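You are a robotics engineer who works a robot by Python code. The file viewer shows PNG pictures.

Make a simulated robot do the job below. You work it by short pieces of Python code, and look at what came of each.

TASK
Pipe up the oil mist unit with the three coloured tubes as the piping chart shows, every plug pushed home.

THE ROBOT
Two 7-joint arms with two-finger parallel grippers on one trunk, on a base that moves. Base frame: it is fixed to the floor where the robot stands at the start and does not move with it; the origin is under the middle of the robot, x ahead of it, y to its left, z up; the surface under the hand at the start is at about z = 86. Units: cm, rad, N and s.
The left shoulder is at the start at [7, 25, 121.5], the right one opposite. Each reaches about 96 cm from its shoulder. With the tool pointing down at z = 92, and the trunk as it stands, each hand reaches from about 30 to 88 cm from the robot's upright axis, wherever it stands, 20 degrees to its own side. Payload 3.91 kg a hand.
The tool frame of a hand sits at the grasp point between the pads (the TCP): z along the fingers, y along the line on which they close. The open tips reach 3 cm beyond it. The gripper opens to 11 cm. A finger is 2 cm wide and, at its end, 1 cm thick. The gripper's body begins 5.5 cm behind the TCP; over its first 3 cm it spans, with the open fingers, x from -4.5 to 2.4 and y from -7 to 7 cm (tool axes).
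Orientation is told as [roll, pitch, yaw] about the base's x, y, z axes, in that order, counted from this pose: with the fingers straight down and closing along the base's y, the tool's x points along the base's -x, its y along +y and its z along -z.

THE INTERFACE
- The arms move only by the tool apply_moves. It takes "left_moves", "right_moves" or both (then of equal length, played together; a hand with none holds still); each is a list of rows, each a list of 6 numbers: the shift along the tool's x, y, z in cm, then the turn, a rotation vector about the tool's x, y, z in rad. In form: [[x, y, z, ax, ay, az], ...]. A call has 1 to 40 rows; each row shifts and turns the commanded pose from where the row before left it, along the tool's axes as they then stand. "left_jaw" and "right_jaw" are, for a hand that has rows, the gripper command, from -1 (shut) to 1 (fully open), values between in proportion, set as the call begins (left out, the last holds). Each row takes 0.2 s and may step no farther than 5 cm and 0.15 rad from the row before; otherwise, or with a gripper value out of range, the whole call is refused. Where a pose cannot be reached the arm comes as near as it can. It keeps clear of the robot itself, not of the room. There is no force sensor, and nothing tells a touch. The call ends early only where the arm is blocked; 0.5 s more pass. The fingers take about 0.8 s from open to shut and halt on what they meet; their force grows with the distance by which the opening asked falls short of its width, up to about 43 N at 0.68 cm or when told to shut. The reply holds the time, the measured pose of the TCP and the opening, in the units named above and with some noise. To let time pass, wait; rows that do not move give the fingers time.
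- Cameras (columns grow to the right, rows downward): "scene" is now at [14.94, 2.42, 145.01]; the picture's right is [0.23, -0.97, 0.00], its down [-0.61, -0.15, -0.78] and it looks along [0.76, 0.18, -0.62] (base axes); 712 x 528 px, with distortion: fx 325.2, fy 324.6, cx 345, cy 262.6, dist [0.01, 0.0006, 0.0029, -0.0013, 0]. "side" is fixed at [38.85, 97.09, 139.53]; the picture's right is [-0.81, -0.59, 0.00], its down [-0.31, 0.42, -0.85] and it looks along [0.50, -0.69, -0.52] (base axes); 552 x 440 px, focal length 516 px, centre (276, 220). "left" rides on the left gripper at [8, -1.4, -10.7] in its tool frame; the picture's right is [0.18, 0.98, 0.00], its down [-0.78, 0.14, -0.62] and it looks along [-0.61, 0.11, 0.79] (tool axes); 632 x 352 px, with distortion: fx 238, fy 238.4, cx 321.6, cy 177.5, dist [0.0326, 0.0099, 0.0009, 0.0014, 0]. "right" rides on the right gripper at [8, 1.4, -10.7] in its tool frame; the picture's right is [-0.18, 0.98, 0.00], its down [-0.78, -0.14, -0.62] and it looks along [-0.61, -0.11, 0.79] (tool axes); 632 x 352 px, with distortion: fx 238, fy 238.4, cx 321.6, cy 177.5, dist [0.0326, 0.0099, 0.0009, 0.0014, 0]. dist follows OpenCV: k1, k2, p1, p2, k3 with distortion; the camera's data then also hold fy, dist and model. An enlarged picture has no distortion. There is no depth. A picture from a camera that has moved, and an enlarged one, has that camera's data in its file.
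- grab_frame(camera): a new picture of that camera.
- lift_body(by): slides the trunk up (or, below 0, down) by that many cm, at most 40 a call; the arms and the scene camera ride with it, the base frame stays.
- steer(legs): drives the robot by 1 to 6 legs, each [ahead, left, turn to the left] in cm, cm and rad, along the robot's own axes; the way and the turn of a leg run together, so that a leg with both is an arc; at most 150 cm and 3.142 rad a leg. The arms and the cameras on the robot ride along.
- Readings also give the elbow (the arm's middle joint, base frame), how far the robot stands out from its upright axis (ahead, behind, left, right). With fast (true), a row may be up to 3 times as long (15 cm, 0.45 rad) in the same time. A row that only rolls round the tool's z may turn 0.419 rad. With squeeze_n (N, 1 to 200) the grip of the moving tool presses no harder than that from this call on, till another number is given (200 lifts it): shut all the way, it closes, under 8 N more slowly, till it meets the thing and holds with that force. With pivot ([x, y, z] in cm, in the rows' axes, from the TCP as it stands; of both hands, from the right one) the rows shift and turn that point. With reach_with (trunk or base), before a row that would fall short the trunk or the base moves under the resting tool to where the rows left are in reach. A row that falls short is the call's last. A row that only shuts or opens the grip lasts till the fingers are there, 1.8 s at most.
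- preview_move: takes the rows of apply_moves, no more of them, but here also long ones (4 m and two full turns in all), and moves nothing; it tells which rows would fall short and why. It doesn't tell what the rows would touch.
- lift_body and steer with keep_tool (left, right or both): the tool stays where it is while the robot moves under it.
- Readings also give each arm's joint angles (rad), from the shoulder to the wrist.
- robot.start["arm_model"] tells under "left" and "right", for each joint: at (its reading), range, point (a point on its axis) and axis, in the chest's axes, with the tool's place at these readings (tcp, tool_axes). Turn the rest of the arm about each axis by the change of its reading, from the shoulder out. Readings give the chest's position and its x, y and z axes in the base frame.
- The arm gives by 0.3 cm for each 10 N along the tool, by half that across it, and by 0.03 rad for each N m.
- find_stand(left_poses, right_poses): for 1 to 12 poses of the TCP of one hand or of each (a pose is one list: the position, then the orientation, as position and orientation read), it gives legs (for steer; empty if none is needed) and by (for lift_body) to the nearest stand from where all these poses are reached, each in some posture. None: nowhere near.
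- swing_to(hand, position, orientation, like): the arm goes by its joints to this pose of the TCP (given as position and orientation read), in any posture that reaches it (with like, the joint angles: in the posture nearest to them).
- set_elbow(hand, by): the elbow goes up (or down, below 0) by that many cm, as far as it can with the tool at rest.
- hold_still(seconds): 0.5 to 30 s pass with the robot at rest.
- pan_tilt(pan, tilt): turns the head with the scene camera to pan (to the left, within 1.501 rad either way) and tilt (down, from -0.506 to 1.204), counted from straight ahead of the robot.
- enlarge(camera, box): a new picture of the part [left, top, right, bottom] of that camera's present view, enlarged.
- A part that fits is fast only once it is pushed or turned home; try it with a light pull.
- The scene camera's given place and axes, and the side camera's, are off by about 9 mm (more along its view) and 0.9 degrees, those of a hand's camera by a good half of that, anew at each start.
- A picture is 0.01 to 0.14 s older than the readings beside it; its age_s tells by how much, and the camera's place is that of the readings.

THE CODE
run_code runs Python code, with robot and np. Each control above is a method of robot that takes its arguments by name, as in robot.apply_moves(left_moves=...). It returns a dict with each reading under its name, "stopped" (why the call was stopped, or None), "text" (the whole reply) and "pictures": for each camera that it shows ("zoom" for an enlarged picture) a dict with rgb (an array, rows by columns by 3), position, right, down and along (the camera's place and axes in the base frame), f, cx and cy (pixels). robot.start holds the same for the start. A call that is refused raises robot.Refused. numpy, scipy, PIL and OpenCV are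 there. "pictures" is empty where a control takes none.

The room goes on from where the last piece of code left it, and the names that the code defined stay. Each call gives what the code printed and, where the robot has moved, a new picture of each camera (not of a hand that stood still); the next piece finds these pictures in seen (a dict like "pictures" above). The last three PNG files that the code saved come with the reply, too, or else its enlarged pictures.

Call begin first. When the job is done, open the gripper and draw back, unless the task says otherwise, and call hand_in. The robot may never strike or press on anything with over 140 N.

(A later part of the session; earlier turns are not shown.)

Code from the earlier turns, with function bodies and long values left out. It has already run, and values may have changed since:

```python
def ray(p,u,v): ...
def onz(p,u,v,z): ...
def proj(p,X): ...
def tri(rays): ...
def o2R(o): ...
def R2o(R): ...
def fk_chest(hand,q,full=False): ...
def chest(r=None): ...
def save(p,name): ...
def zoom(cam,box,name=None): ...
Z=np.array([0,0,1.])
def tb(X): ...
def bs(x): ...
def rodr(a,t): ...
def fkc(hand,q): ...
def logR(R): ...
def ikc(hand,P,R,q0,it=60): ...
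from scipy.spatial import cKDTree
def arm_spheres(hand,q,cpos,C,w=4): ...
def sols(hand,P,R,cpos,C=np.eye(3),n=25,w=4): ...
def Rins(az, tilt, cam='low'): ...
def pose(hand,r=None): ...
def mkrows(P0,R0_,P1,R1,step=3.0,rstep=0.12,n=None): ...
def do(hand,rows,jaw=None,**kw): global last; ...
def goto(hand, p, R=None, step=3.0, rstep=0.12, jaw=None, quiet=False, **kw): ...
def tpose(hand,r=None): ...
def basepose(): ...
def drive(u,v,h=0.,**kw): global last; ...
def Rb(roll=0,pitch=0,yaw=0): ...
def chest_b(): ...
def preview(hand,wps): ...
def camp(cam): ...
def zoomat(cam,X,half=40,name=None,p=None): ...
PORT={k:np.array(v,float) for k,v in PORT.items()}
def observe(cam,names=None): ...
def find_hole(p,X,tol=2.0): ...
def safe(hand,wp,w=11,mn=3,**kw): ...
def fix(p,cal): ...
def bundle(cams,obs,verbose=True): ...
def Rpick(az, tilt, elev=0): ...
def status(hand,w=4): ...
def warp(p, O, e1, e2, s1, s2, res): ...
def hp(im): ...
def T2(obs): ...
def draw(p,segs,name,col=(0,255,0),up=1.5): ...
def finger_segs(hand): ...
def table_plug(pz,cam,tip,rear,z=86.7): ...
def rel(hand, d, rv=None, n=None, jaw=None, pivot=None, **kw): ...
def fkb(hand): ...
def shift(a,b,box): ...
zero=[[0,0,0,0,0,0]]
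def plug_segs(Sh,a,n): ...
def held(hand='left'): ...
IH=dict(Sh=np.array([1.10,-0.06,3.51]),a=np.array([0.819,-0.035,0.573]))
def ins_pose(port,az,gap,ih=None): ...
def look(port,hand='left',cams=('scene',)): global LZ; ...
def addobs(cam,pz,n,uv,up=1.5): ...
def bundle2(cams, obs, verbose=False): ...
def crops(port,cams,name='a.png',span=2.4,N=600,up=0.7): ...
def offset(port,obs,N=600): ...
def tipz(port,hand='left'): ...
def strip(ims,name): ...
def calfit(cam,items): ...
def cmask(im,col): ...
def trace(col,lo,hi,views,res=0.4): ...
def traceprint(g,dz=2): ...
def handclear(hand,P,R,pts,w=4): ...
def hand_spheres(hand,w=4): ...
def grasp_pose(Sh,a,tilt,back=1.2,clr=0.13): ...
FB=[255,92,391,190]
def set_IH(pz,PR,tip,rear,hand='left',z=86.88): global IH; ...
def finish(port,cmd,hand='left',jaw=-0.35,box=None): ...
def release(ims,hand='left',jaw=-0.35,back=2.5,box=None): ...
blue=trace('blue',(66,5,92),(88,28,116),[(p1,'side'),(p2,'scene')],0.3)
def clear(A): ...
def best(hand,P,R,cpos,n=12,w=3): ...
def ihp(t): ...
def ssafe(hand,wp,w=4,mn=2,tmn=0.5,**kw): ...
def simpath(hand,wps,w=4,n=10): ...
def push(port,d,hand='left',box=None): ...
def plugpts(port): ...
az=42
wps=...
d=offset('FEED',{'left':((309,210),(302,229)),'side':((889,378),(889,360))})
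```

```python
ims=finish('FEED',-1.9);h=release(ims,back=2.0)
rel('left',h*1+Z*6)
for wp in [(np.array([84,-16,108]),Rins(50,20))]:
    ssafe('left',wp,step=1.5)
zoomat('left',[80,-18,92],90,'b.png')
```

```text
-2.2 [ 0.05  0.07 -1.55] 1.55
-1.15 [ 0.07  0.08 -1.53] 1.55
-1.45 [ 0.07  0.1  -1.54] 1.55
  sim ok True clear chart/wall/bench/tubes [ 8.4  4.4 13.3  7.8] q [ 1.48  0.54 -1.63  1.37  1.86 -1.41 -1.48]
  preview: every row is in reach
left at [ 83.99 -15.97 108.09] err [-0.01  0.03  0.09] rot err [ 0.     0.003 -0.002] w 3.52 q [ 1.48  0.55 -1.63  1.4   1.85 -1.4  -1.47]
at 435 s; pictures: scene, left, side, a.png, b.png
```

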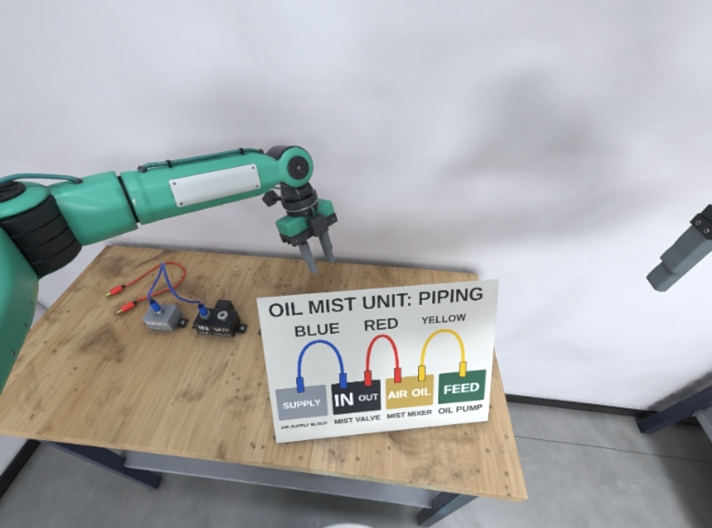

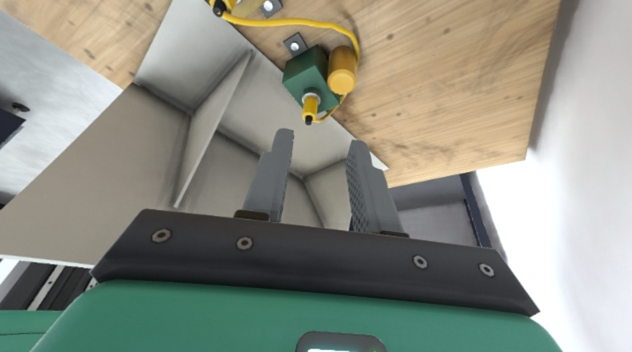

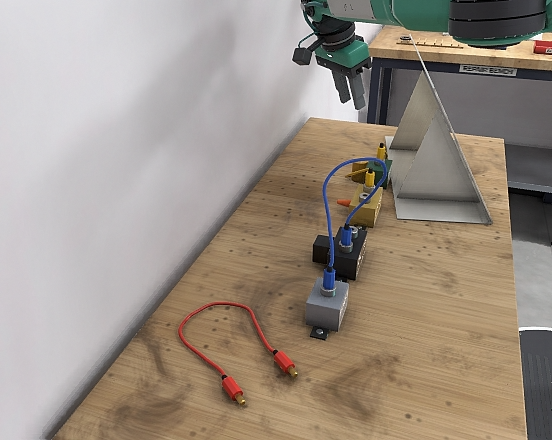

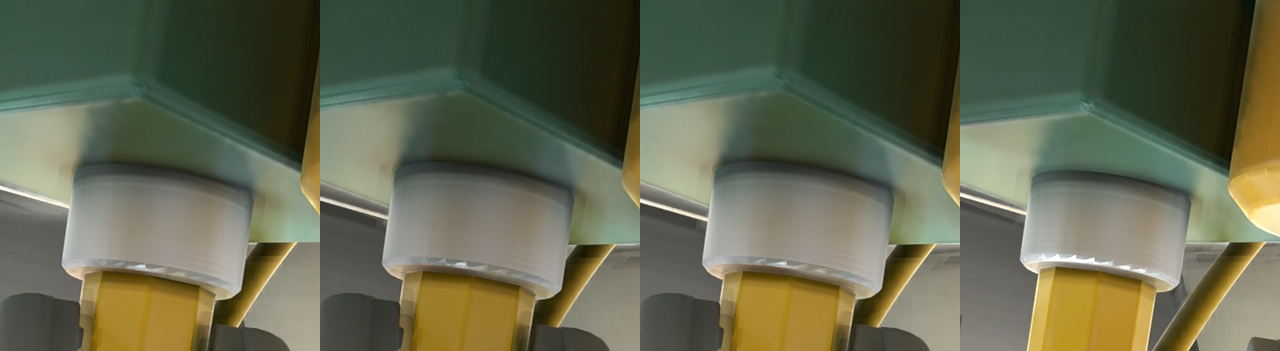

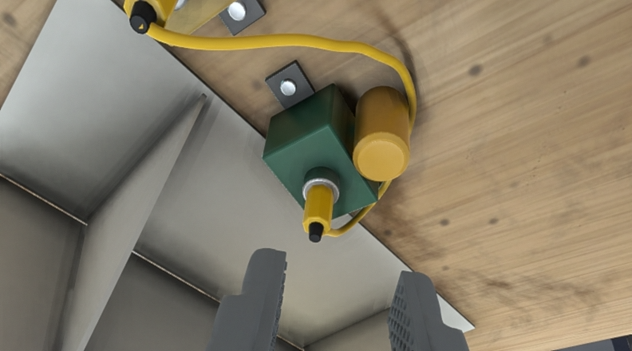

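```python
TUBES=[blue[::3],plugpts('OIL'),plugpts('FEED')];tubeT=cKDTree(np.vstack(TUBES))
ps_=fix(seen['side'],'side')
t=tb(onz(ps_,244,405,86.88));r=tb(onz(ps_,223,377,86.88));print(t,r,np.degrees(np.arctan2(*(t-r)[1::-1])))
ar=(t-r)/np.linalg.norm(t-r);Shr=t-ar*1.4
for pt in (35,42):
    G,RG=grasp_pose(Shr,ar,pt)
    for v0,zc in ((-10,128),(0,128),(0,134),(10,132)):
        print('pick',pt,v0,zc,best('left',G,RG,[20.5,v0,zc],n=14))
for pt in (35,42):
  for az in (35,50):
    P,R=ins_pose('AIR',az,-1.4,ihp(pt))
    for v0,zc in ((-10,134),(-20,136),(-29,136)):
        print('AIR',pt,az,v0,zc,best('left',P,R,[20.5,v0,zc],n=14))
```

```text
[83.034 43.165 86.88 ] [87.277 39.966 86.88 ] 142.98775393160332
pick 35 -10 128 [(0.21, [34.8, 2.1, 5.3, 10.4], [1.19, 0.56, -1.41, 0.62, 1.09, -1.8, -0.57])]
pick 35 0 128 [(0.13, [40.5, 1.9, 5.3, 11.8], [1.53, 0.38, -2.44, 0.79, -1.14, 1.52, 2.78])]
pick 35 0 134 [(0.17, [40.0, 2.0, 5.3, 11.6], [1.03, 0.38, -1.12, 0.6, -2.32, 1.84, 2.66])]
pick 35 10 132 [(0.14, [43.8, 1.7, 5.3, 11.8], [1.13, 0.33, -1.42, 0.73, 1.15, -1.87, -0.24])]
pick 42 -10 128 [(0.26, [30.2, 0.5, 4.4, 8.2], [1.36, 0.38, -2.31, 0.41, 1.82, -1.67, -0.64])]
pick 42 0 128 [(0.24, [38.2, 0.2, 4.4, 11.7], [1.43, 0.33, -2.32, 0.62, 1.88, -1.69, -0.41])]
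pick 42 0 134 [(0.18, [34.8, 0.4, 4.4, 9.4], [1.1, 0.24, -1.25, 0.3, 0.84, -1.82, -0.57])]
pick 42 10 132 [(0.08, [41.7, 0.2, 4.4, 11.7], [1.14, 0.21, -1.44, 0.51, -2.05, 1.92, 2.8])]
AIR 35 35 -10 134 [(0.35, [9.4, 5.0, 5.6, 0.4], [1.28, 0.24, -1.9, 0.83, 2.51, -1.54, -2.15])]
AIR 35 35 -20 136 [(0.27, [9.4, 5.0, 5.6, 1.8], [1.39, 0.3, -2.29, 0.82, -0.34, 1.54, 0.74])]
AIR 35 35 -29 136 [(0.16, [9.4, 4.9, 5.6, 1.8], [1.36, 0.43, -2.23, 0.78, 2.7, -1.64, -2.48])]
AIR 35 50 -10 134 [(0.18, [9.0, 8.0, 5.6, 1.2], [1.49, 0.26, -2.39, 1.04, -0.07, 1.21, 0.91])]
AIR 35 50 -20 136 [(0.52, [9.0, 8.1, 5.6, -0.1], [1.32, 0.49, -2.04, 1.01, -0.46, 1.35, 0.97])]
AIR 35 50 -29 136 [(0.47, [9.0, 8.1, 5.6, -0.8], [1.19, 0.62, -1.75, 0.94, -0.71, 1.54, 0.97])]
AIR 42 35 -10 134 [(0.43, [9.4, 6.1, 7.7, -1.1], [1.14, 0.3, -1.5, 0.96, -1.08, 1.58, 1.18])]
AIR 42 35 -20 136 [(0.22, [9.4, 6.2, 7.7, -1.7], [0.95, 0.41, -1.12, 0.97, -1.39, 1.79, 1.11])]
AIR 42 35 -29 136 [(0.34, [9.4, 6.4, 7.7, 1.7], [1.16, 0.56, -1.6, 0.94, -1.02, 1.67, 0.91])]
AIR 42 50 -10 134 [(0.66, [9.0, 9.0, 7.7, -2.4], [1.13, 0.43, -1.52, 1.14, 2.12, -1.35, -1.75])]
AIR 42 50 -20 136 [(0.28, [9.0, 9.2, 7.7, 2.3], [1.47, 0.46, -2.28, 1.11, -0.36, 1.19, 0.95])]
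AIR 42 50 -29 136 [(0.15, [9.0, 9.0, 7.7, 2.3], [1.51, 0.53, -2.41, 1.07, -0.28, 1.28, 0.79])]
at 435 s; pictures: none, as the robot has not moved
```

```python
ssafe('left',(np.array([84,-2,122]),Rpick(110,10)),step=2.5)
ssafe('left',(np.array([80,18,122]),Rpick(143,10)),step=2.5)
drive(20.3,-4);status('left');status('right',11)
last=robot.lift_body(by=-4);status('left');status('right',11)
G,RG=grasp_pose(Shr,ar,35)
simpath('left',[(G+Z*10+[-2,0,0],Rpick(143,25)),(G+Z*3.3,RG),(G,RG)])
```

```text
sim ok True clear chart/wall/bench/tubes [10.8  9.  28.  12.2] q [ 1.82  0.69 -1.78  1.52  1.7  -1.69 -0.43]
  preview: every row is in reach
left at [ 84.04  -1.92 122.03] err [0.04 0.08 0.03] rot err [0.003 0.001 0.   ] w 3.52 q [ 1.85  0.7  -1.8   1.54  1.72 -1.68 -0.42]
  sim ok True clear chart/wall/bench/tubes [15.8 11.5 40.5 10.5] q [ 1.9   1.03 -1.86  1.48  1.7  -1.75 -0.23]
  preview: every row is in reach
left at [ 80.12  17.92 122.  ] err [ 0.12 -0.08  0.  ] rot err [ 0.004 -0.002  0.006] w 3.52 q [ 1.87  1.04 -1.83  1.49  1.69 -1.75 -0.23]
base [19.534 -4.452  0.002] None
left clear chart/wall/bench [47.8 14.8 40.6 25.9] elbow [ 47.8  54.2 140.1] chest [ 20.3  -4.7 134. ] q [ 1.87  1.04 -1.83  1.49  1.69 -1.75 -0.23]
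right clear chart/wall/bench [20.  34.2 41.  38.4] elbow [ 41.4 -66.6 138.6] chest [ 20.3  -4.7 134. ] q [ 1.86  1.24 -1.38  2.15 -1.22  1.9  -2.16]
left clear chart/wall/bench [46.4 14.8 36.8 23.7] elbow [ 47.9  53.9 136.2] chest [ 20.3  -4.6 130. ] q [ 1.87  1.04 -1.83  1.49  1.69 -1.75 -0.23]
right clear chart/wall/bench [16.8 34.3 37.  35. ] elbow [ 41.3 -66.7 134.8] chest [ 20.3  -4.6 130. ] q [ 1.87  1.24 -1.38  2.15 -1.22  1.9  -2.16]
  sim ok True clear chart/wall/bench/tubes [43.4  6.1 16.4 13.7] q [ 1.56  0.73 -1.96  1.12  1.62 -1.63 -0.28]
  sim ok True clear chart/wall/bench/tubes [39.6  1.9  8.6 12.2] q [ 1.41  0.51 -2.01  0.74  1.62 -1.68 -0.41]
  sim ok True clear chart/wall/bench/tubes [38.1  1.9  5.3 11.8] q [ 1.35  0.47 -2.01  0.65  1.62 -1.64 -0.45]
at 443 s; pictures: scene, right, left, side
```

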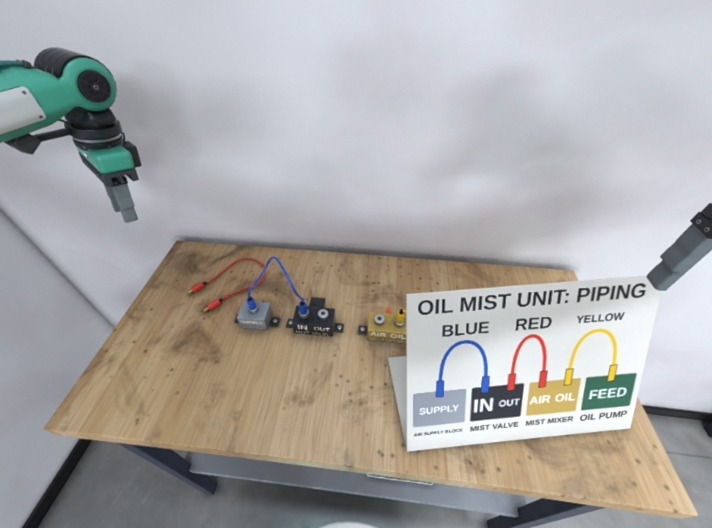

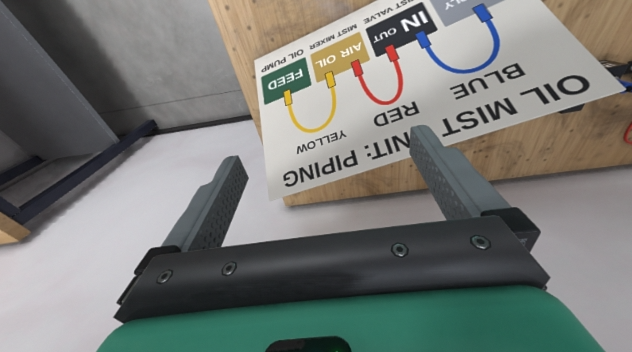

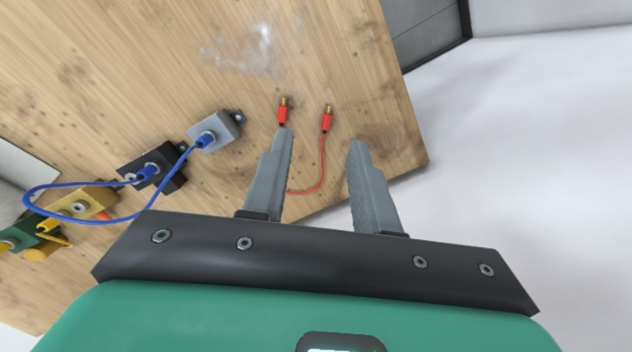

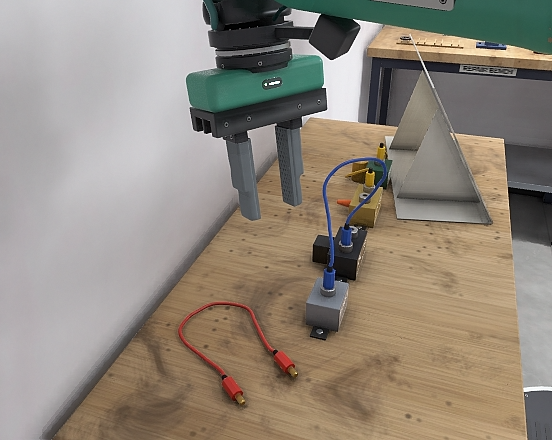

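```python
Sh,a=table_plug(seen['left'],'left',(330,105),(325,133),86.88)
G,RG=grasp_pose(Sh,a,33)
ssafe('left',(G+Z*10+[-2,0,0],Rpick(143,25)),step=2.5)
ssafe('left',(G+Z*3.3,RG),step=1.5,mn=1.5);status('left')
Pz=zoomat('left',Sh-a,45,'a.png')
```

```text
length 5.12 shoulder [84.46 42.64 86.88] az 143.5
  sim ok True clear chart/wall/bench/tubes [43.8  5.8 16.4 14.2] q [ 1.56  0.73 -1.96  1.1   1.62 -1.63 -0.29]
  preview: every row is in reach
left at [84.77 40.94 99.06] err [ 0.08 -0.05 -0.18] rot err [0.001 0.004 0.004] w 3.52 q [ 1.55  0.75 -1.93  1.13  1.6  -1.63 -0.28]
  sim ok True clear chart/wall/bench/tubes [40.1  2.1  8.9 12.7] q [ 1.4   0.53 -1.98  0.75  1.6  -1.66 -0.41]
  preview: every row is in reach
left at [86.9  41.23 92.51] err [ 0.21  0.25 -0.03] rot err [ 0.    -0.002 -0.004] w 3.52 q [ 1.4   0.55 -1.95  0.77  1.58 -1.67 -0.4 ]
left clear chart/wall/bench [40.5  2.3  9.3 12.8] elbow [ 61.2  39.7 123.8] chest [ 20.3  -4.7 130.4] q [ 1.4   0.55 -1.95  0.77  1.58 -1.67 -0.4 ]
at 447 s; pictures: scene, left, side, a.png
```

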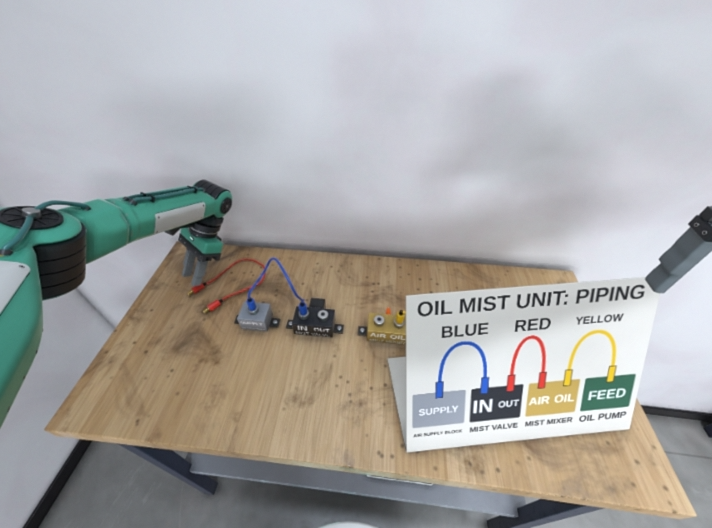

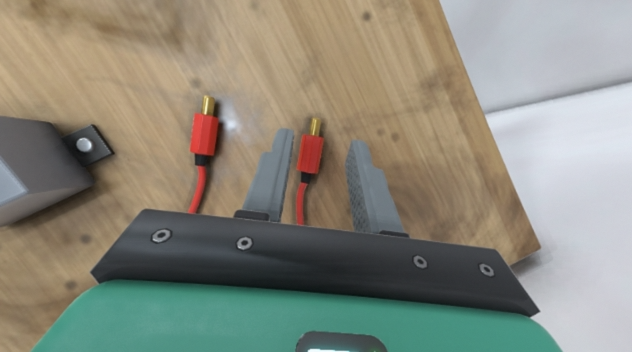

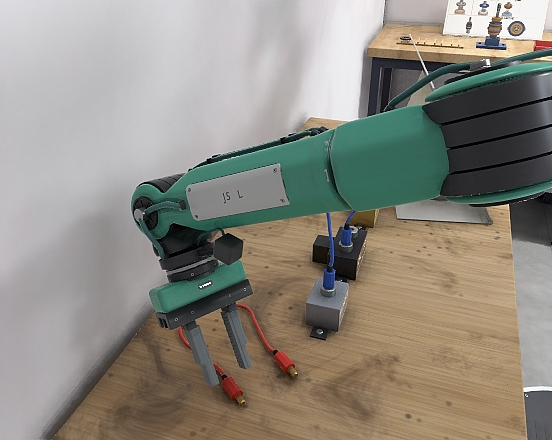

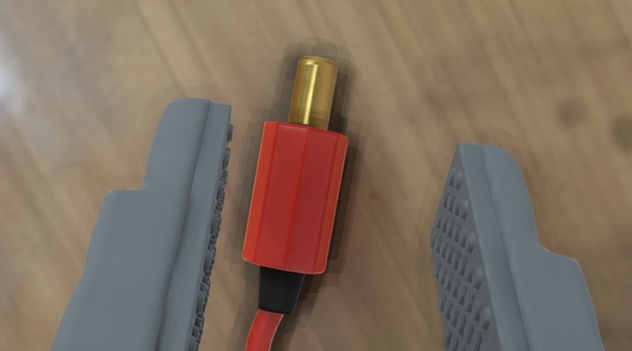

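```python
Sh,a=table_plug(Pz,'left',(319,58),(275,311),86.88)
G,RG=grasp_pose(Sh,a,33,back=1.2,clr=0.08)
goto('left',G+Z*2.2,RG,step=0.8);goto('left',G,RG,step=0.8);status('left')
zoom('left',FB,'c.png')
do('left',zero*2,jaw=-0.55);do('left',zero*4,jaw=-1);print(last['left_width'],tpose('left')[0].round(2))
B0=zoom('left',FB,'a.png');PB0=tpose('left')
rel('left',[0,0,5]);print(last['left_width'])
B1=zoom('left',FB,'b.png')
```

```text
length 5.09 shoulder [84.39 42.31 86.88] az 142.3
left at [86.56 40.56 91.46] err [-0.03 -0.04  0.07] rot err [-0.001 -0.002 -0.001] w 3.52 q [ 1.41  0.54 -2.01  0.8   1.62 -1.64 -0.39]
left at [86.46 40.39 89.18] err [-0.13 -0.22 -0.01] rot err [-0.     0.002  0.006] w 3.52 q [ 1.37  0.52 -2.    0.75  1.61 -1.6  -0.41]
left clear chart/wall/bench [39.5  2.9  5.9 11.2] elbow [ 61.7  38.8 122.2] chest [ 20.4  -4.8 130.1] q [ 1.37  0.52 -2.    0.75  1.61 -1.6  -0.41]
1.55 [86.46 40.37 89.17]
1.55
at 453 s; pictures: scene, left, side, c.png, a.png, b.png
```

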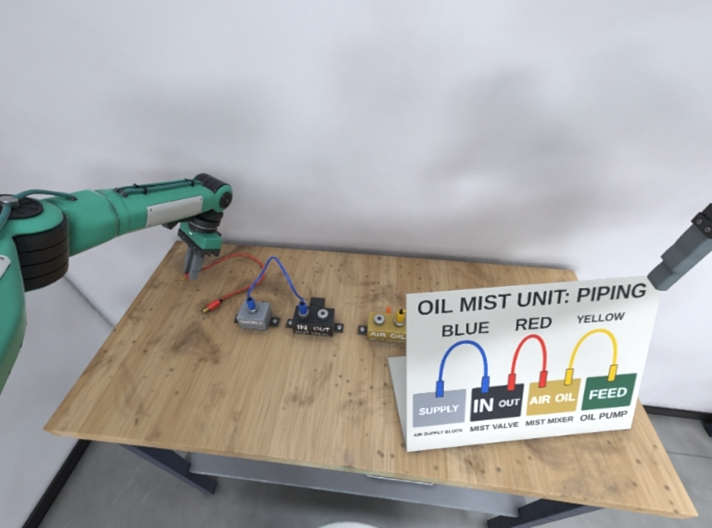

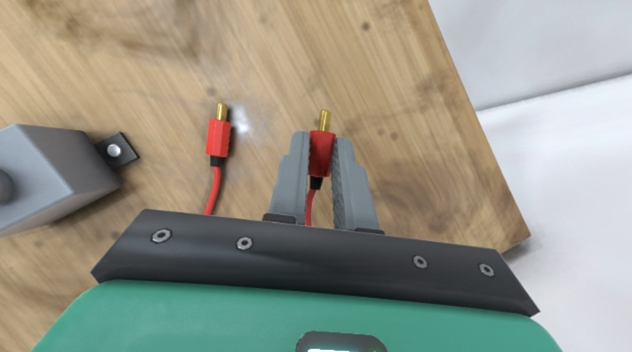

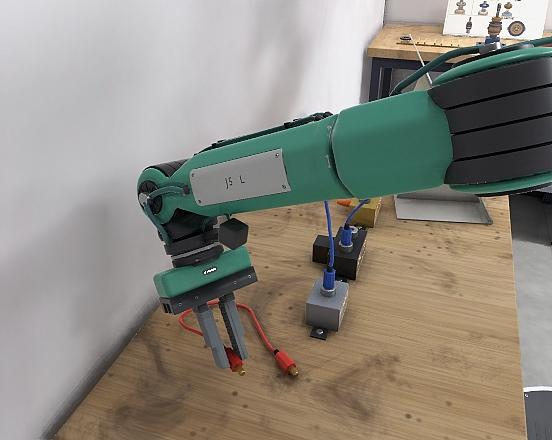

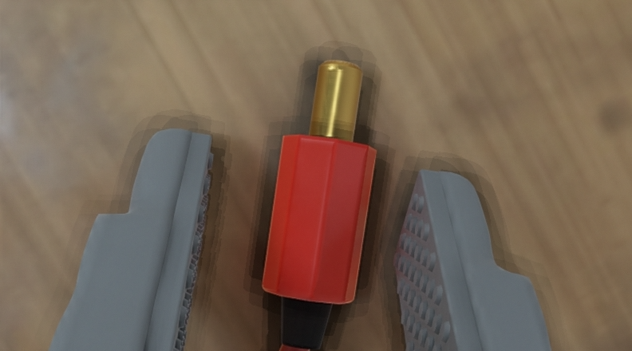

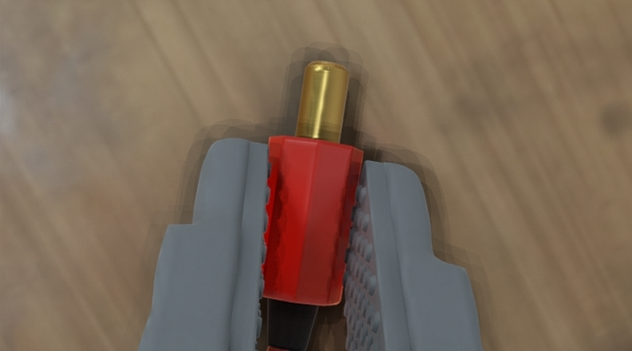

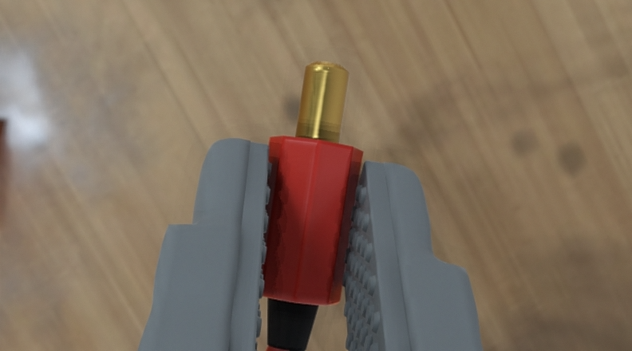

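```python
set_IH(B0,PB0,(328,62),(287,348))
print('shoulder ahead of finger corner',(IH['Sh']-np.array([1,0,2.85]))@IH['a'])
ssafe('left',(np.array([85,40,106]),Rpick(143,33,-10)),2,step=1.2,mn=1.5);zoomat('side',[85,35,98],110,'a.png')
last=robot.lift_body(by=6)
ssafe('left',(np.array([80,43,129]),Rpick(143,33,-20)),2,step=0.9);last=robot.hold_still(seconds=2)
status('left')
```

```text
len 5.14 tip [2.18 0.03 4.15] axis [ 0.838 -0.006  0.546]
shoulder ahead of finger corner 0.30098606344234574
  sim ok True clear chart/wall/bench/tubes [41.4  2.7 11.8 13. ] q [ 1.65  0.77 -1.91  1.18  1.63 -1.72 -0.27]
  preview: every row is in reach
left at [ 84.9   40.05 105.89] err [-0.1   0.05 -0.11] rot err [0.005 0.004 0.002] w 1.55 q [ 1.69  0.78 -1.95  1.21  1.66 -1.7  -0.26]
  sim ok True clear chart/wall/bench/tubes [44.8  6.9 31.1 20.6] q [ 1.95  0.99 -1.84  1.41  1.71 -1.87 -0.27]
  preview: every row is in reach
left at [ 79.97  43.11 128.98] err [-0.03  0.11 -0.02] rot err [0.    0.001 0.006] w 1.55 q [ 1.95  1.   -1.83  1.43  1.7  -1.88 -0.26]
left clear chart/wall/bench [48.6 13.9 43.1 30.5] elbow [ 48.3  53.2 144. ] chest [ 20.4  -4.7 136. ] q [ 1.95  1.   -1.83  1.43  1.7  -1.88 -0.26]
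at 465 s; pictures: scene, right, left, side, a.png
```

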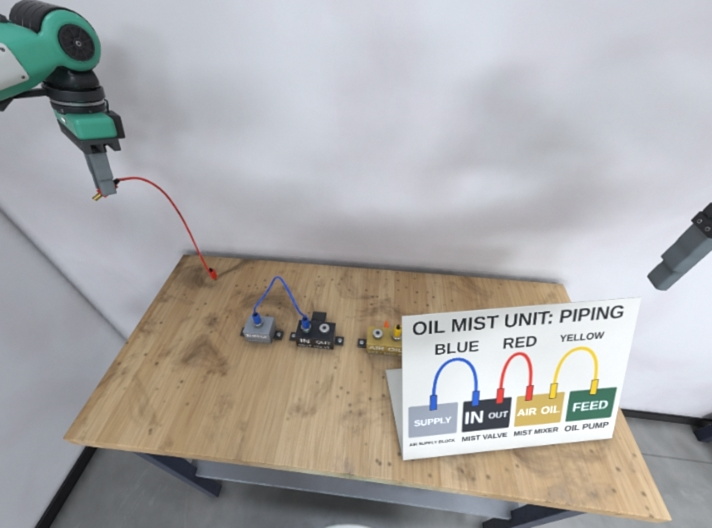

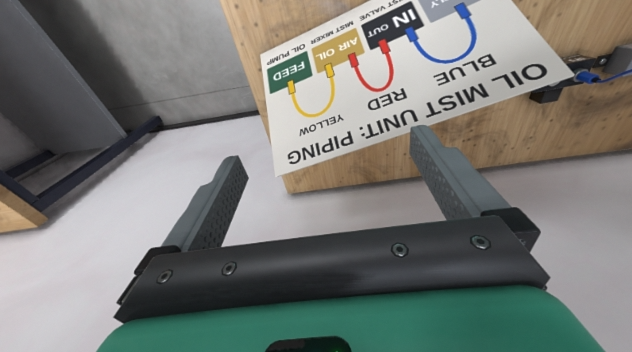

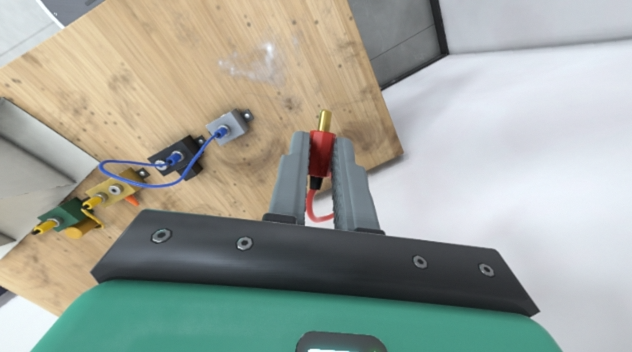

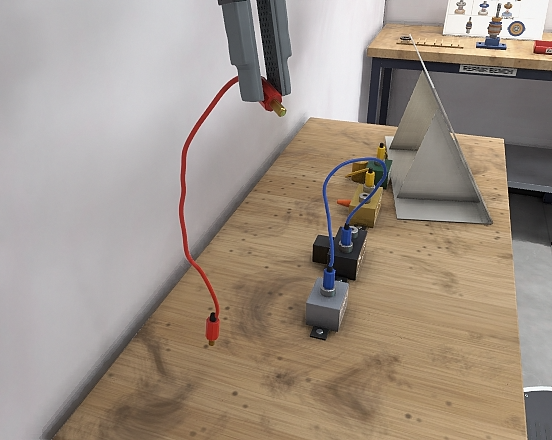

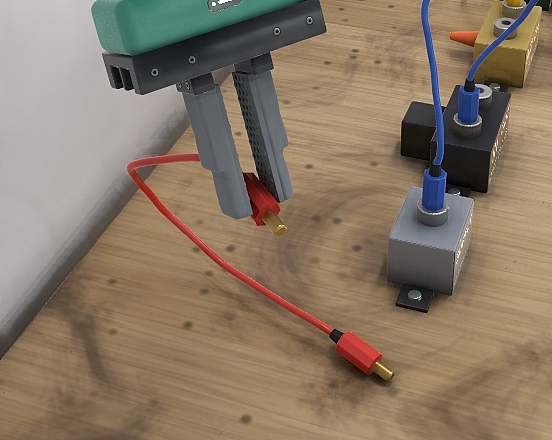

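```python
ssafe('left',(np.array([64,45,129]),Rpick(120,33,-30)),2,step=0.7,rstep=0.04)
ssafe('left',(np.array([63,42,128]),Rpick(70,33,-33)),2,step=0.7,rstep=0.04)
drive(20.3,-18);last=robot.hold_still(seconds=4);status('left');status('right',11)
```

```text
sim ok True clear chart/wall/bench/tubes [48.6 15.4 43.1 31.2] q [ 2.05  1.46 -1.76  1.96  1.7  -1.86 -0.55]
  preview: every row is in reach
left at [ 64.09  44.87 129.09] err [ 0.09 -0.13  0.09] rot err [-0.005 -0.001  0.005] w 1.55 q [ 2.02  1.47 -1.72  1.97  1.7  -1.87 -0.54]
  sim ok True clear chart/wall/bench/tubes [48.9 31.9 43.1 30.7] q [ 2.    1.47 -1.72  2.04  1.74 -1.8  -1.35]
  preview: every row is in reach
left at [ 63.07  42.06 127.87] err [ 0.07  0.06 -0.13] rot err [-0.004  0.002 -0.006] w 1.55 q [ 1.96  1.49 -1.66  2.06  1.73 -1.81 -1.34]
base [ 20.517 -18.28    0.009] None
left clear chart/wall/bench [37.8 32.9 43.2 21.2] elbow [ 32.1  46.5 137.8] chest [ 21.1 -18.1 136.2] q [ 1.96  1.49 -1.66  2.06  1.73 -1.81 -1.34]
right clear chart/wall/bench [22.8 33.3 43.2 45. ] elbow [ 42.3 -80.3 140.7] chest [ 21.1 -18.1 136.2] q [ 1.87  1.24 -1.39  2.15 -1.22  1.9  -2.16]
at 484 s; pictures: scene, right, left, side
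```

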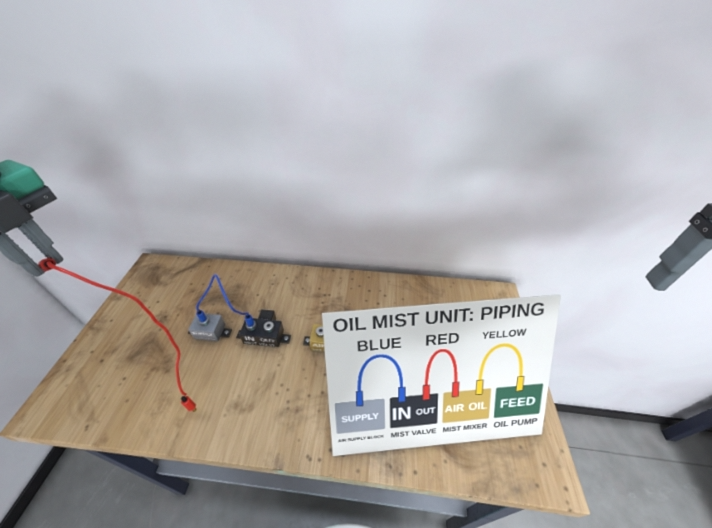

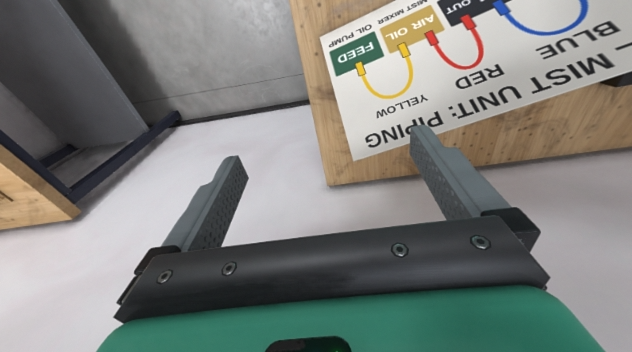

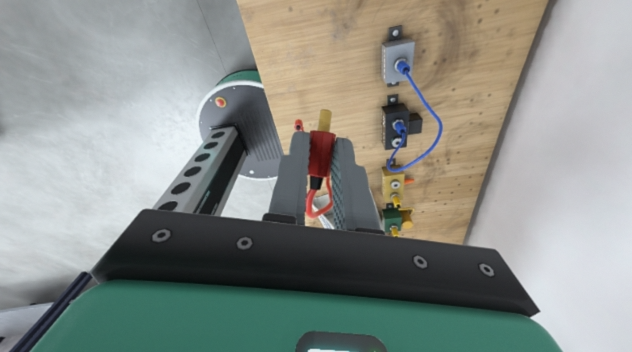

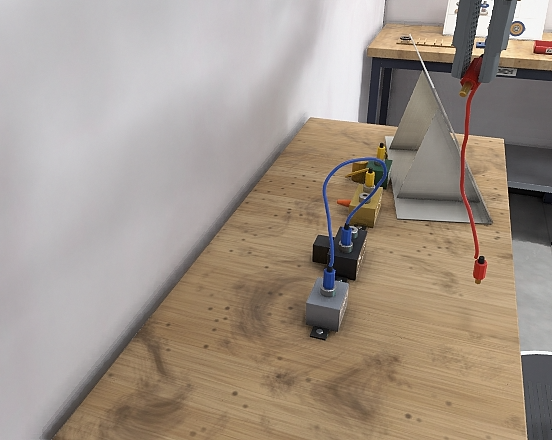

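```python
p1=zoomat('side',[77,15,100],90);p2=zoomat('scene',[77,15,100],80);p3=zoomat('left',[77,15,100],70)
blue=trace('blue',(66,5,92),(88,28,116),[(p1,'side'),(p2,'scene'),(p3,'left')],0.25);print(len(blue));traceprint(blue)
def redtip():
    return T2([(seen['scene'],'scene',(194,412)),(seen['side'],'side',(479,283))])
print(redtip())
```

```text
3482
92.0 [[77.7, 11.6, 92.9], [77.7, 23.4, 92.8]]
94.0 [[77.6, 23.5, 94.6], [77.7, 11.8, 94.7]]
96.0 [[77.5, 23.0, 96.9], [77.1, 12.2, 96.9]]
98.0 [[78.1, 21.8, 98.9], [76.0, 11.6, 98.9]]
100.0 [[78.8, 20.4, 100.9], [74.4, 10.4, 100.9]]
102.0 [[73.5, 10.6, 102.7], [74.5, 18.7, 103.7], [79.8, 18.9, 102.9]]
104.0 [[72.8, 11.2, 104.8], [74.0, 18.4, 104.4], [80.2, 17.6, 104.9]]
106.0 [[76.4, 14.2, 107.1], [72.5, 15.8, 107.8]]
108.0 [[72.5, 15.7, 108.3], [76.4, 14.5, 108.2]]
(array([56.83, 15.99, 91.9 ]), [0.12, 0.12])
at 489 s; pictures: 762_zoom.png, 764_zoom.png, 766_zoom.png
```

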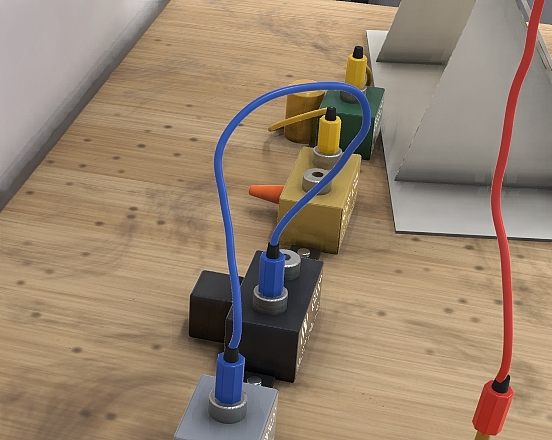

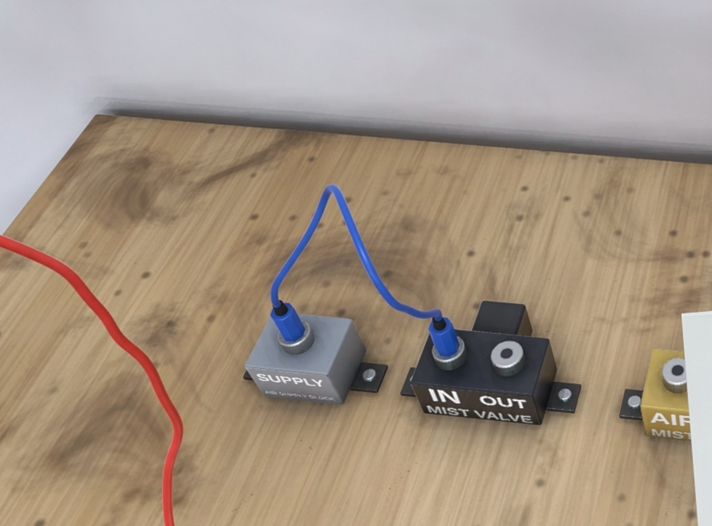

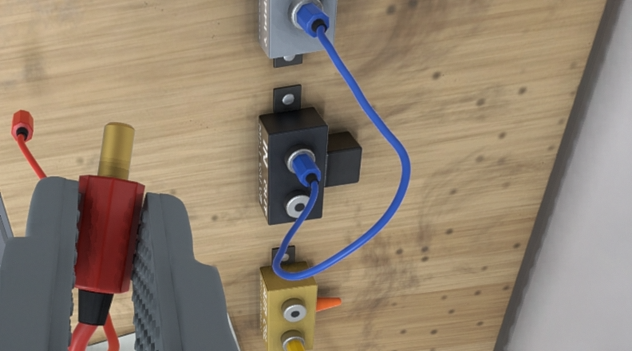

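```python
blue=blue[~((blue[:,1]>14.3)&(blue[:,0]<75.6))]
TUBES=[blue[::3],plugpts('OIL'),plugpts('FEED')];tubeT=cKDTree(np.vstack(TUBES))
last=robot.set_elbow(hand='left',by=8);status('left')
for az in (35,45):
    wps=[(np.array([68,13,127]),Rpick(60,33,-33)),(np.array([70,9,120]),Rpick(az+8,33,-40)),(np.array([76,2,110]),Rpick(az,33,-60)),(np.array([79,-3,102]),Rpick(az,33,-80)),ins_pose('AIR',az,2.0),ins_pose('AIR',az,-1.4)]
    print(az);simpath('left',wps,2)
    P,R=ins_pose('AIR',az,-1.4);c,C=chest_b();print('camera',(P+R@np.array([8.8,-1.4,-11.8])).round(1))
```

```text
left clear chart/wall/bench [37.8 32.9 43.  22.9] elbow [ 31.1  46.3 141.4] chest [ 21.1 -18.1 135.9] q [ 2.73  1.44 -2.49  2.06  1.78 -1.72 -1.35]
35
  sim ok True clear chart/wall/bench/tubes [23.2 28.2 43.  16.7] q [ 2.47  0.98 -2.39  2.09  1.97 -1.34 -1.24]
  sim ok True clear chart/wall/bench/tubes [16.2 23.5 39.1 10.6] q [ 2.24  0.88 -2.34  2.02  1.99 -1.2  -1.53]
  sim ok True clear chart/wall/bench/tubes [11.4 13.7 28.   6.7] q [ 1.83  0.65 -2.2   1.61  2.28 -1.21 -1.91]
  sim ok True clear chart/wall/bench/tubes [11.6  6.9 15.1  5.7] q [ 1.51  0.46 -2.09  1.17  2.54 -1.42 -2.14]
  sim ok True clear chart/wall/bench/tubes [11.8  4.9  8.4  2.3] q [ 1.36  0.36 -2.05  0.92  2.63 -1.57 -2.26]
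  sim ok True clear chart/wall/bench/tubes [9.2 4.9 5.  1.7] q [ 1.3   0.32 -2.05  0.82  2.63 -1.58 -2.31]
camera [90.7  5.5 93.5]
45
  sim ok True clear chart/wall/bench/tubes [23.2 28.2 43.  16.7] q [ 2.47  0.98 -2.39  2.09  1.97 -1.34 -1.24]
  sim ok True clear chart/wall/bench/tubes [16.4 25.  39.1 10.5] q [ 2.25  0.89 -2.36  2.02  1.99 -1.18 -1.36]
  sim ok True clear chart/wall/bench/tubes [11.7 14.7 28.   7. ] q [ 1.83  0.69 -2.2   1.64  2.28 -1.14 -1.76]
  sim ok True clear chart/wall/bench/tubes [11.8  8.5 15.1  5.8] q [ 1.51  0.53 -2.06  1.24  2.56 -1.3  -2.02]
  sim ok True clear chart/wall/bench/tubes [11.6  6.9  8.4  2.2] q [ 1.36  0.46 -2.01  1.03  2.66 -1.43 -2.15]
  sim ok True clear chart/wall/bench/tubes [9.  6.9 5.  0.1] q [ 1.3   0.42 -2.01  0.95  2.66 -1.44 -2.2 ]
camera [88.6  7.6 93.5]
at 494 s; pictures: scene, side
```

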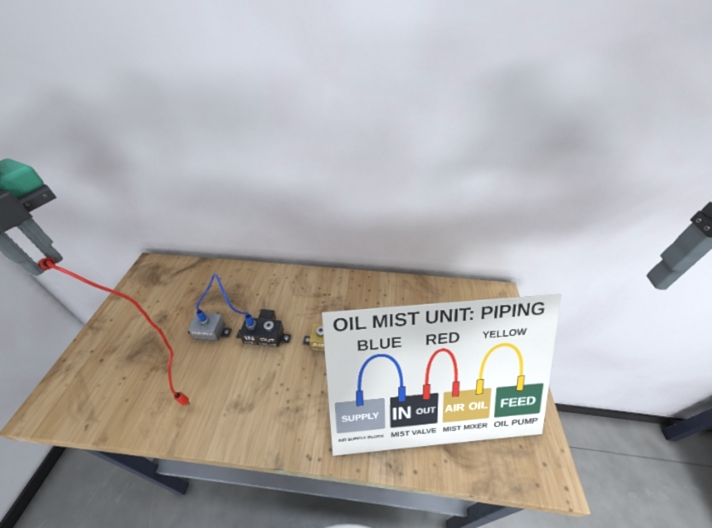

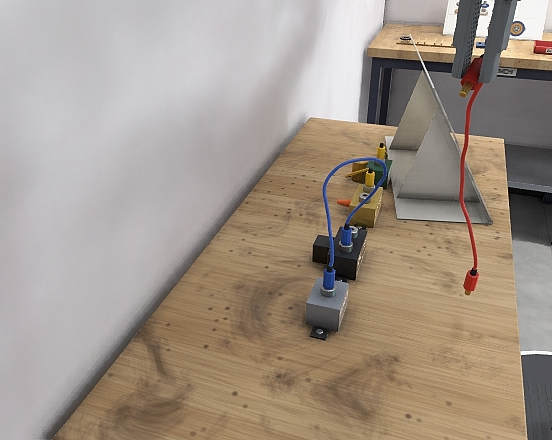

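```python
az=38
wps=[(np.array([68,14,127]),Rpick(60,33,-33)),(np.array([70,10,119]),Rpick(az+10,33,-40)),(np.array([76,2,110]),Rpick(az,33,-60)),(np.array([79,-3,102]),Rpick(az,33,-80)),ins_pose('AIR',az,2.0)]
ssafe('left',wps[0],2,step=0.5,rstep=0.04);last=robot.hold_still(seconds=4);zoomat('scene',[66,5,98],90,'a.png')
ssafe('left',wps[1],2,step=0.6,rstep=0.04);zoomat('scene',[66,5,95],90,'b.png')
ssafe('left',wps[2],2,step=0.6,rstep=0.04);zoomat('side',[68,3,97],90,'c.png')
```

```text
sim ok True clear chart/wall/bench/tubes [24.  28.2 43.  16.6] q [ 2.48  1.   -2.4   2.08  1.96 -1.36 -1.26]
  preview: every row is in reach
left at [ 68.22  13.91 127.11] err [ 0.22 -0.09  0.11] rot err [0.006 0.005 0.001] w 1.55 q [ 2.27  1.1  -2.11  2.09  1.88 -1.5  -1.2 ]
  sim ok True clear chart/wall/bench/tubes [17.  24.2 38.1  9.3] q [ 2.06  0.99 -2.13  2.02  1.88 -1.31 -1.41]
  preview: every row is in reach
left at [ 69.93  10.18 119.07] err [-0.07  0.18  0.07] rot err [-0.006 -0.005  0.003] w 1.55 q [ 2.07  1.   -2.13  2.04  1.87 -1.32 -1.4 ]
  sim ok True clear chart/wall/bench/tubes [11.6 13.9 28.   6.3] q [ 1.72  0.72 -2.04  1.62  2.17 -1.27 -1.8 ]
  preview: every row is in reach
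left at [ 75.95   1.8  110.07] err [-0.05 -0.2   0.07] rot err [-0.003  0.007  0.   ] w 1.55 q [ 1.73  0.73 -2.03  1.65  2.16 -1.27 -1.78]
at 519 s; pictures: scene, left, side, a.png, b.png, c.png
```

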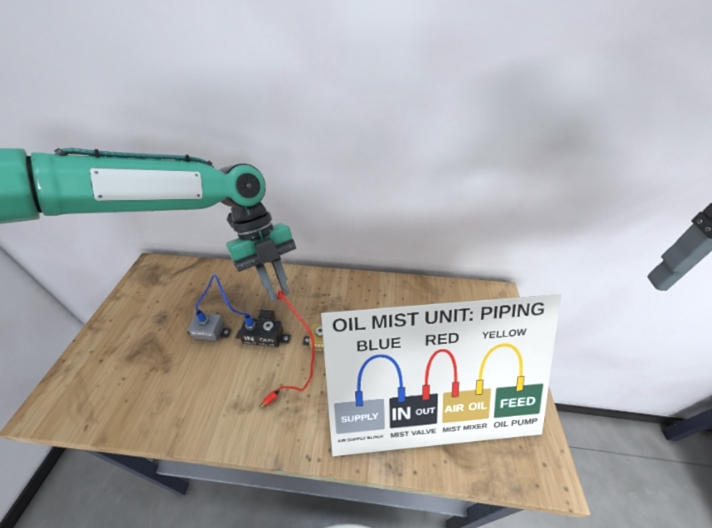

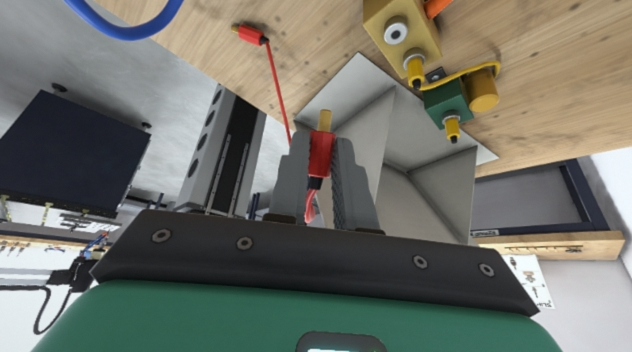

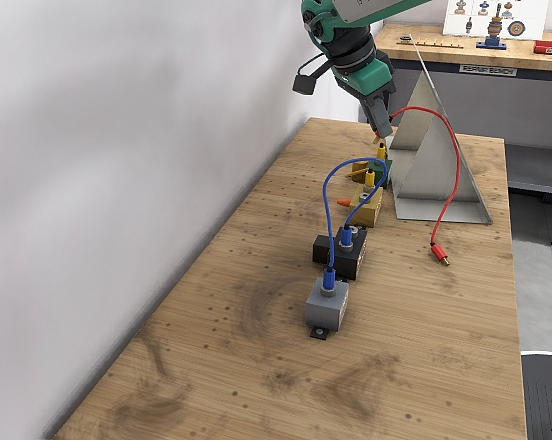

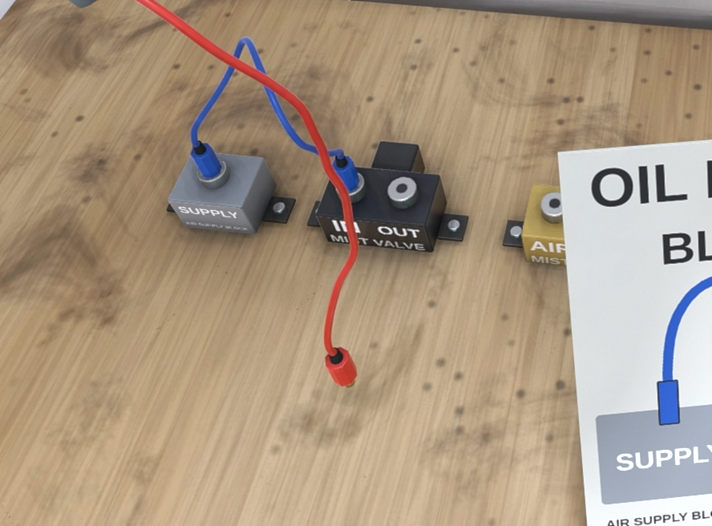

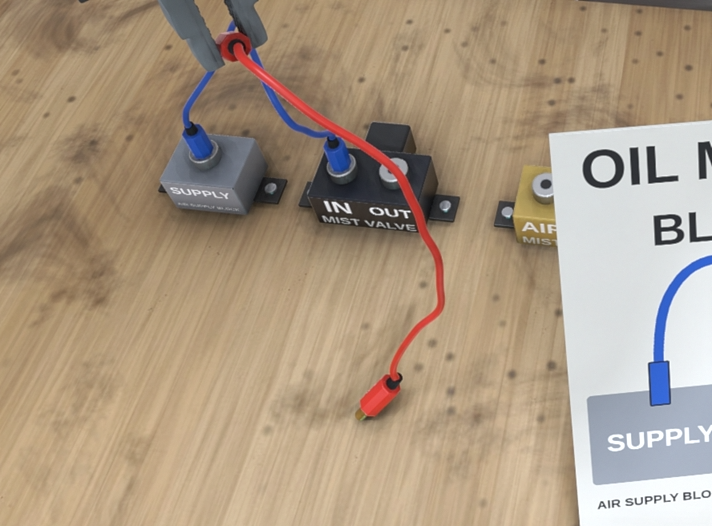

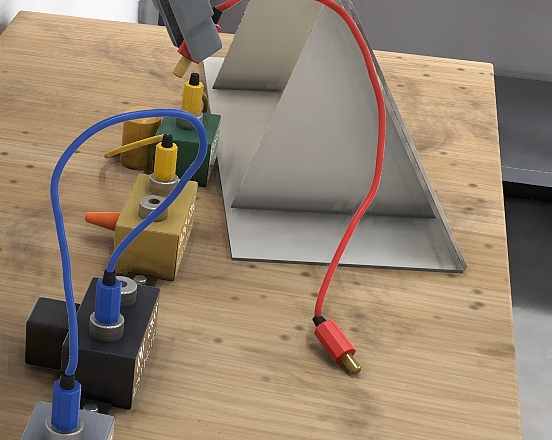

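```python
ssafe('left',wps[3],2,step=0.6,rstep=0.04);status('left')
ssafe('left',wps[4],2,step=0.6,rstep=0.04,tmn=0);status('left')
goto('left',*ins_pose('AIR',az,0.7),step=0.6);status('left')
look('AIR',cams=('side','scene'));crops('AIR',['left','side'],'a.png')
```

```text
sim ok True clear chart/wall/bench/tubes [11.5  7.3 15.1  5.7] q [ 1.44  0.52 -1.94  1.2   2.43 -1.43 -2.05]
  preview: every row is in reach
left at [ 78.85  -3.   101.96] err [-0.15 -0.   -0.04] rot err [ 0.004 -0.002  0.005] w 1.55 q [ 1.44  0.53 -1.93  1.22  2.41 -1.42 -2.04]
left clear chart/wall/bench [13.1  7.8 15.5  5.6] elbow [ 62.7  25.8 131. ] chest [ 21.2 -18.4 136.4] q [ 1.44  0.53 -1.93  1.22  2.41 -1.42 -2.04]
  sim ok True clear chart/wall/bench/tubes [11.8  5.5  8.4  2.4] q [ 1.29  0.41 -1.89  0.94  2.52 -1.57 -2.18]
  preview: every row is in reach
left at [79.56 -3.77 97.74] err [ 0.13  0.18 -0.05] rot err [ 0.003 -0.007 -0.002] w 1.55 q [ 1.27  0.43 -1.83  0.97  2.47 -1.58 -2.14]
left clear chart/wall/bench [11.9  5.8  8.6  2.1] elbow [ 62.8  22.3 125. ] chest [ 21.2 -18.4 136.4] q [ 1.27  0.43 -1.83  0.97  2.47 -1.58 -2.14]
left at [79.44 -4.01 96.53] err [ 0.01 -0.07  0.04] rot err [-0.004  0.001 -0.003] w 1.55 q [ 1.25  0.42 -1.82  0.95  2.45 -1.56 -2.15]
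left clear chart/wall/bench [10.7  6.   7.5  1.3] elbow [ 62.8  21.7 124.3] chest [ 21.2 -18.4 136.4] q [ 1.25  0.42 -1.82  0.95  2.45 -1.56 -2.15]
tip - port [ 0.02 -0.06  0.73] axis [ 0.002  0.004 -1.   ]
at 526 s; pictures: scene, left, side, b.png, c.png, a.png
```

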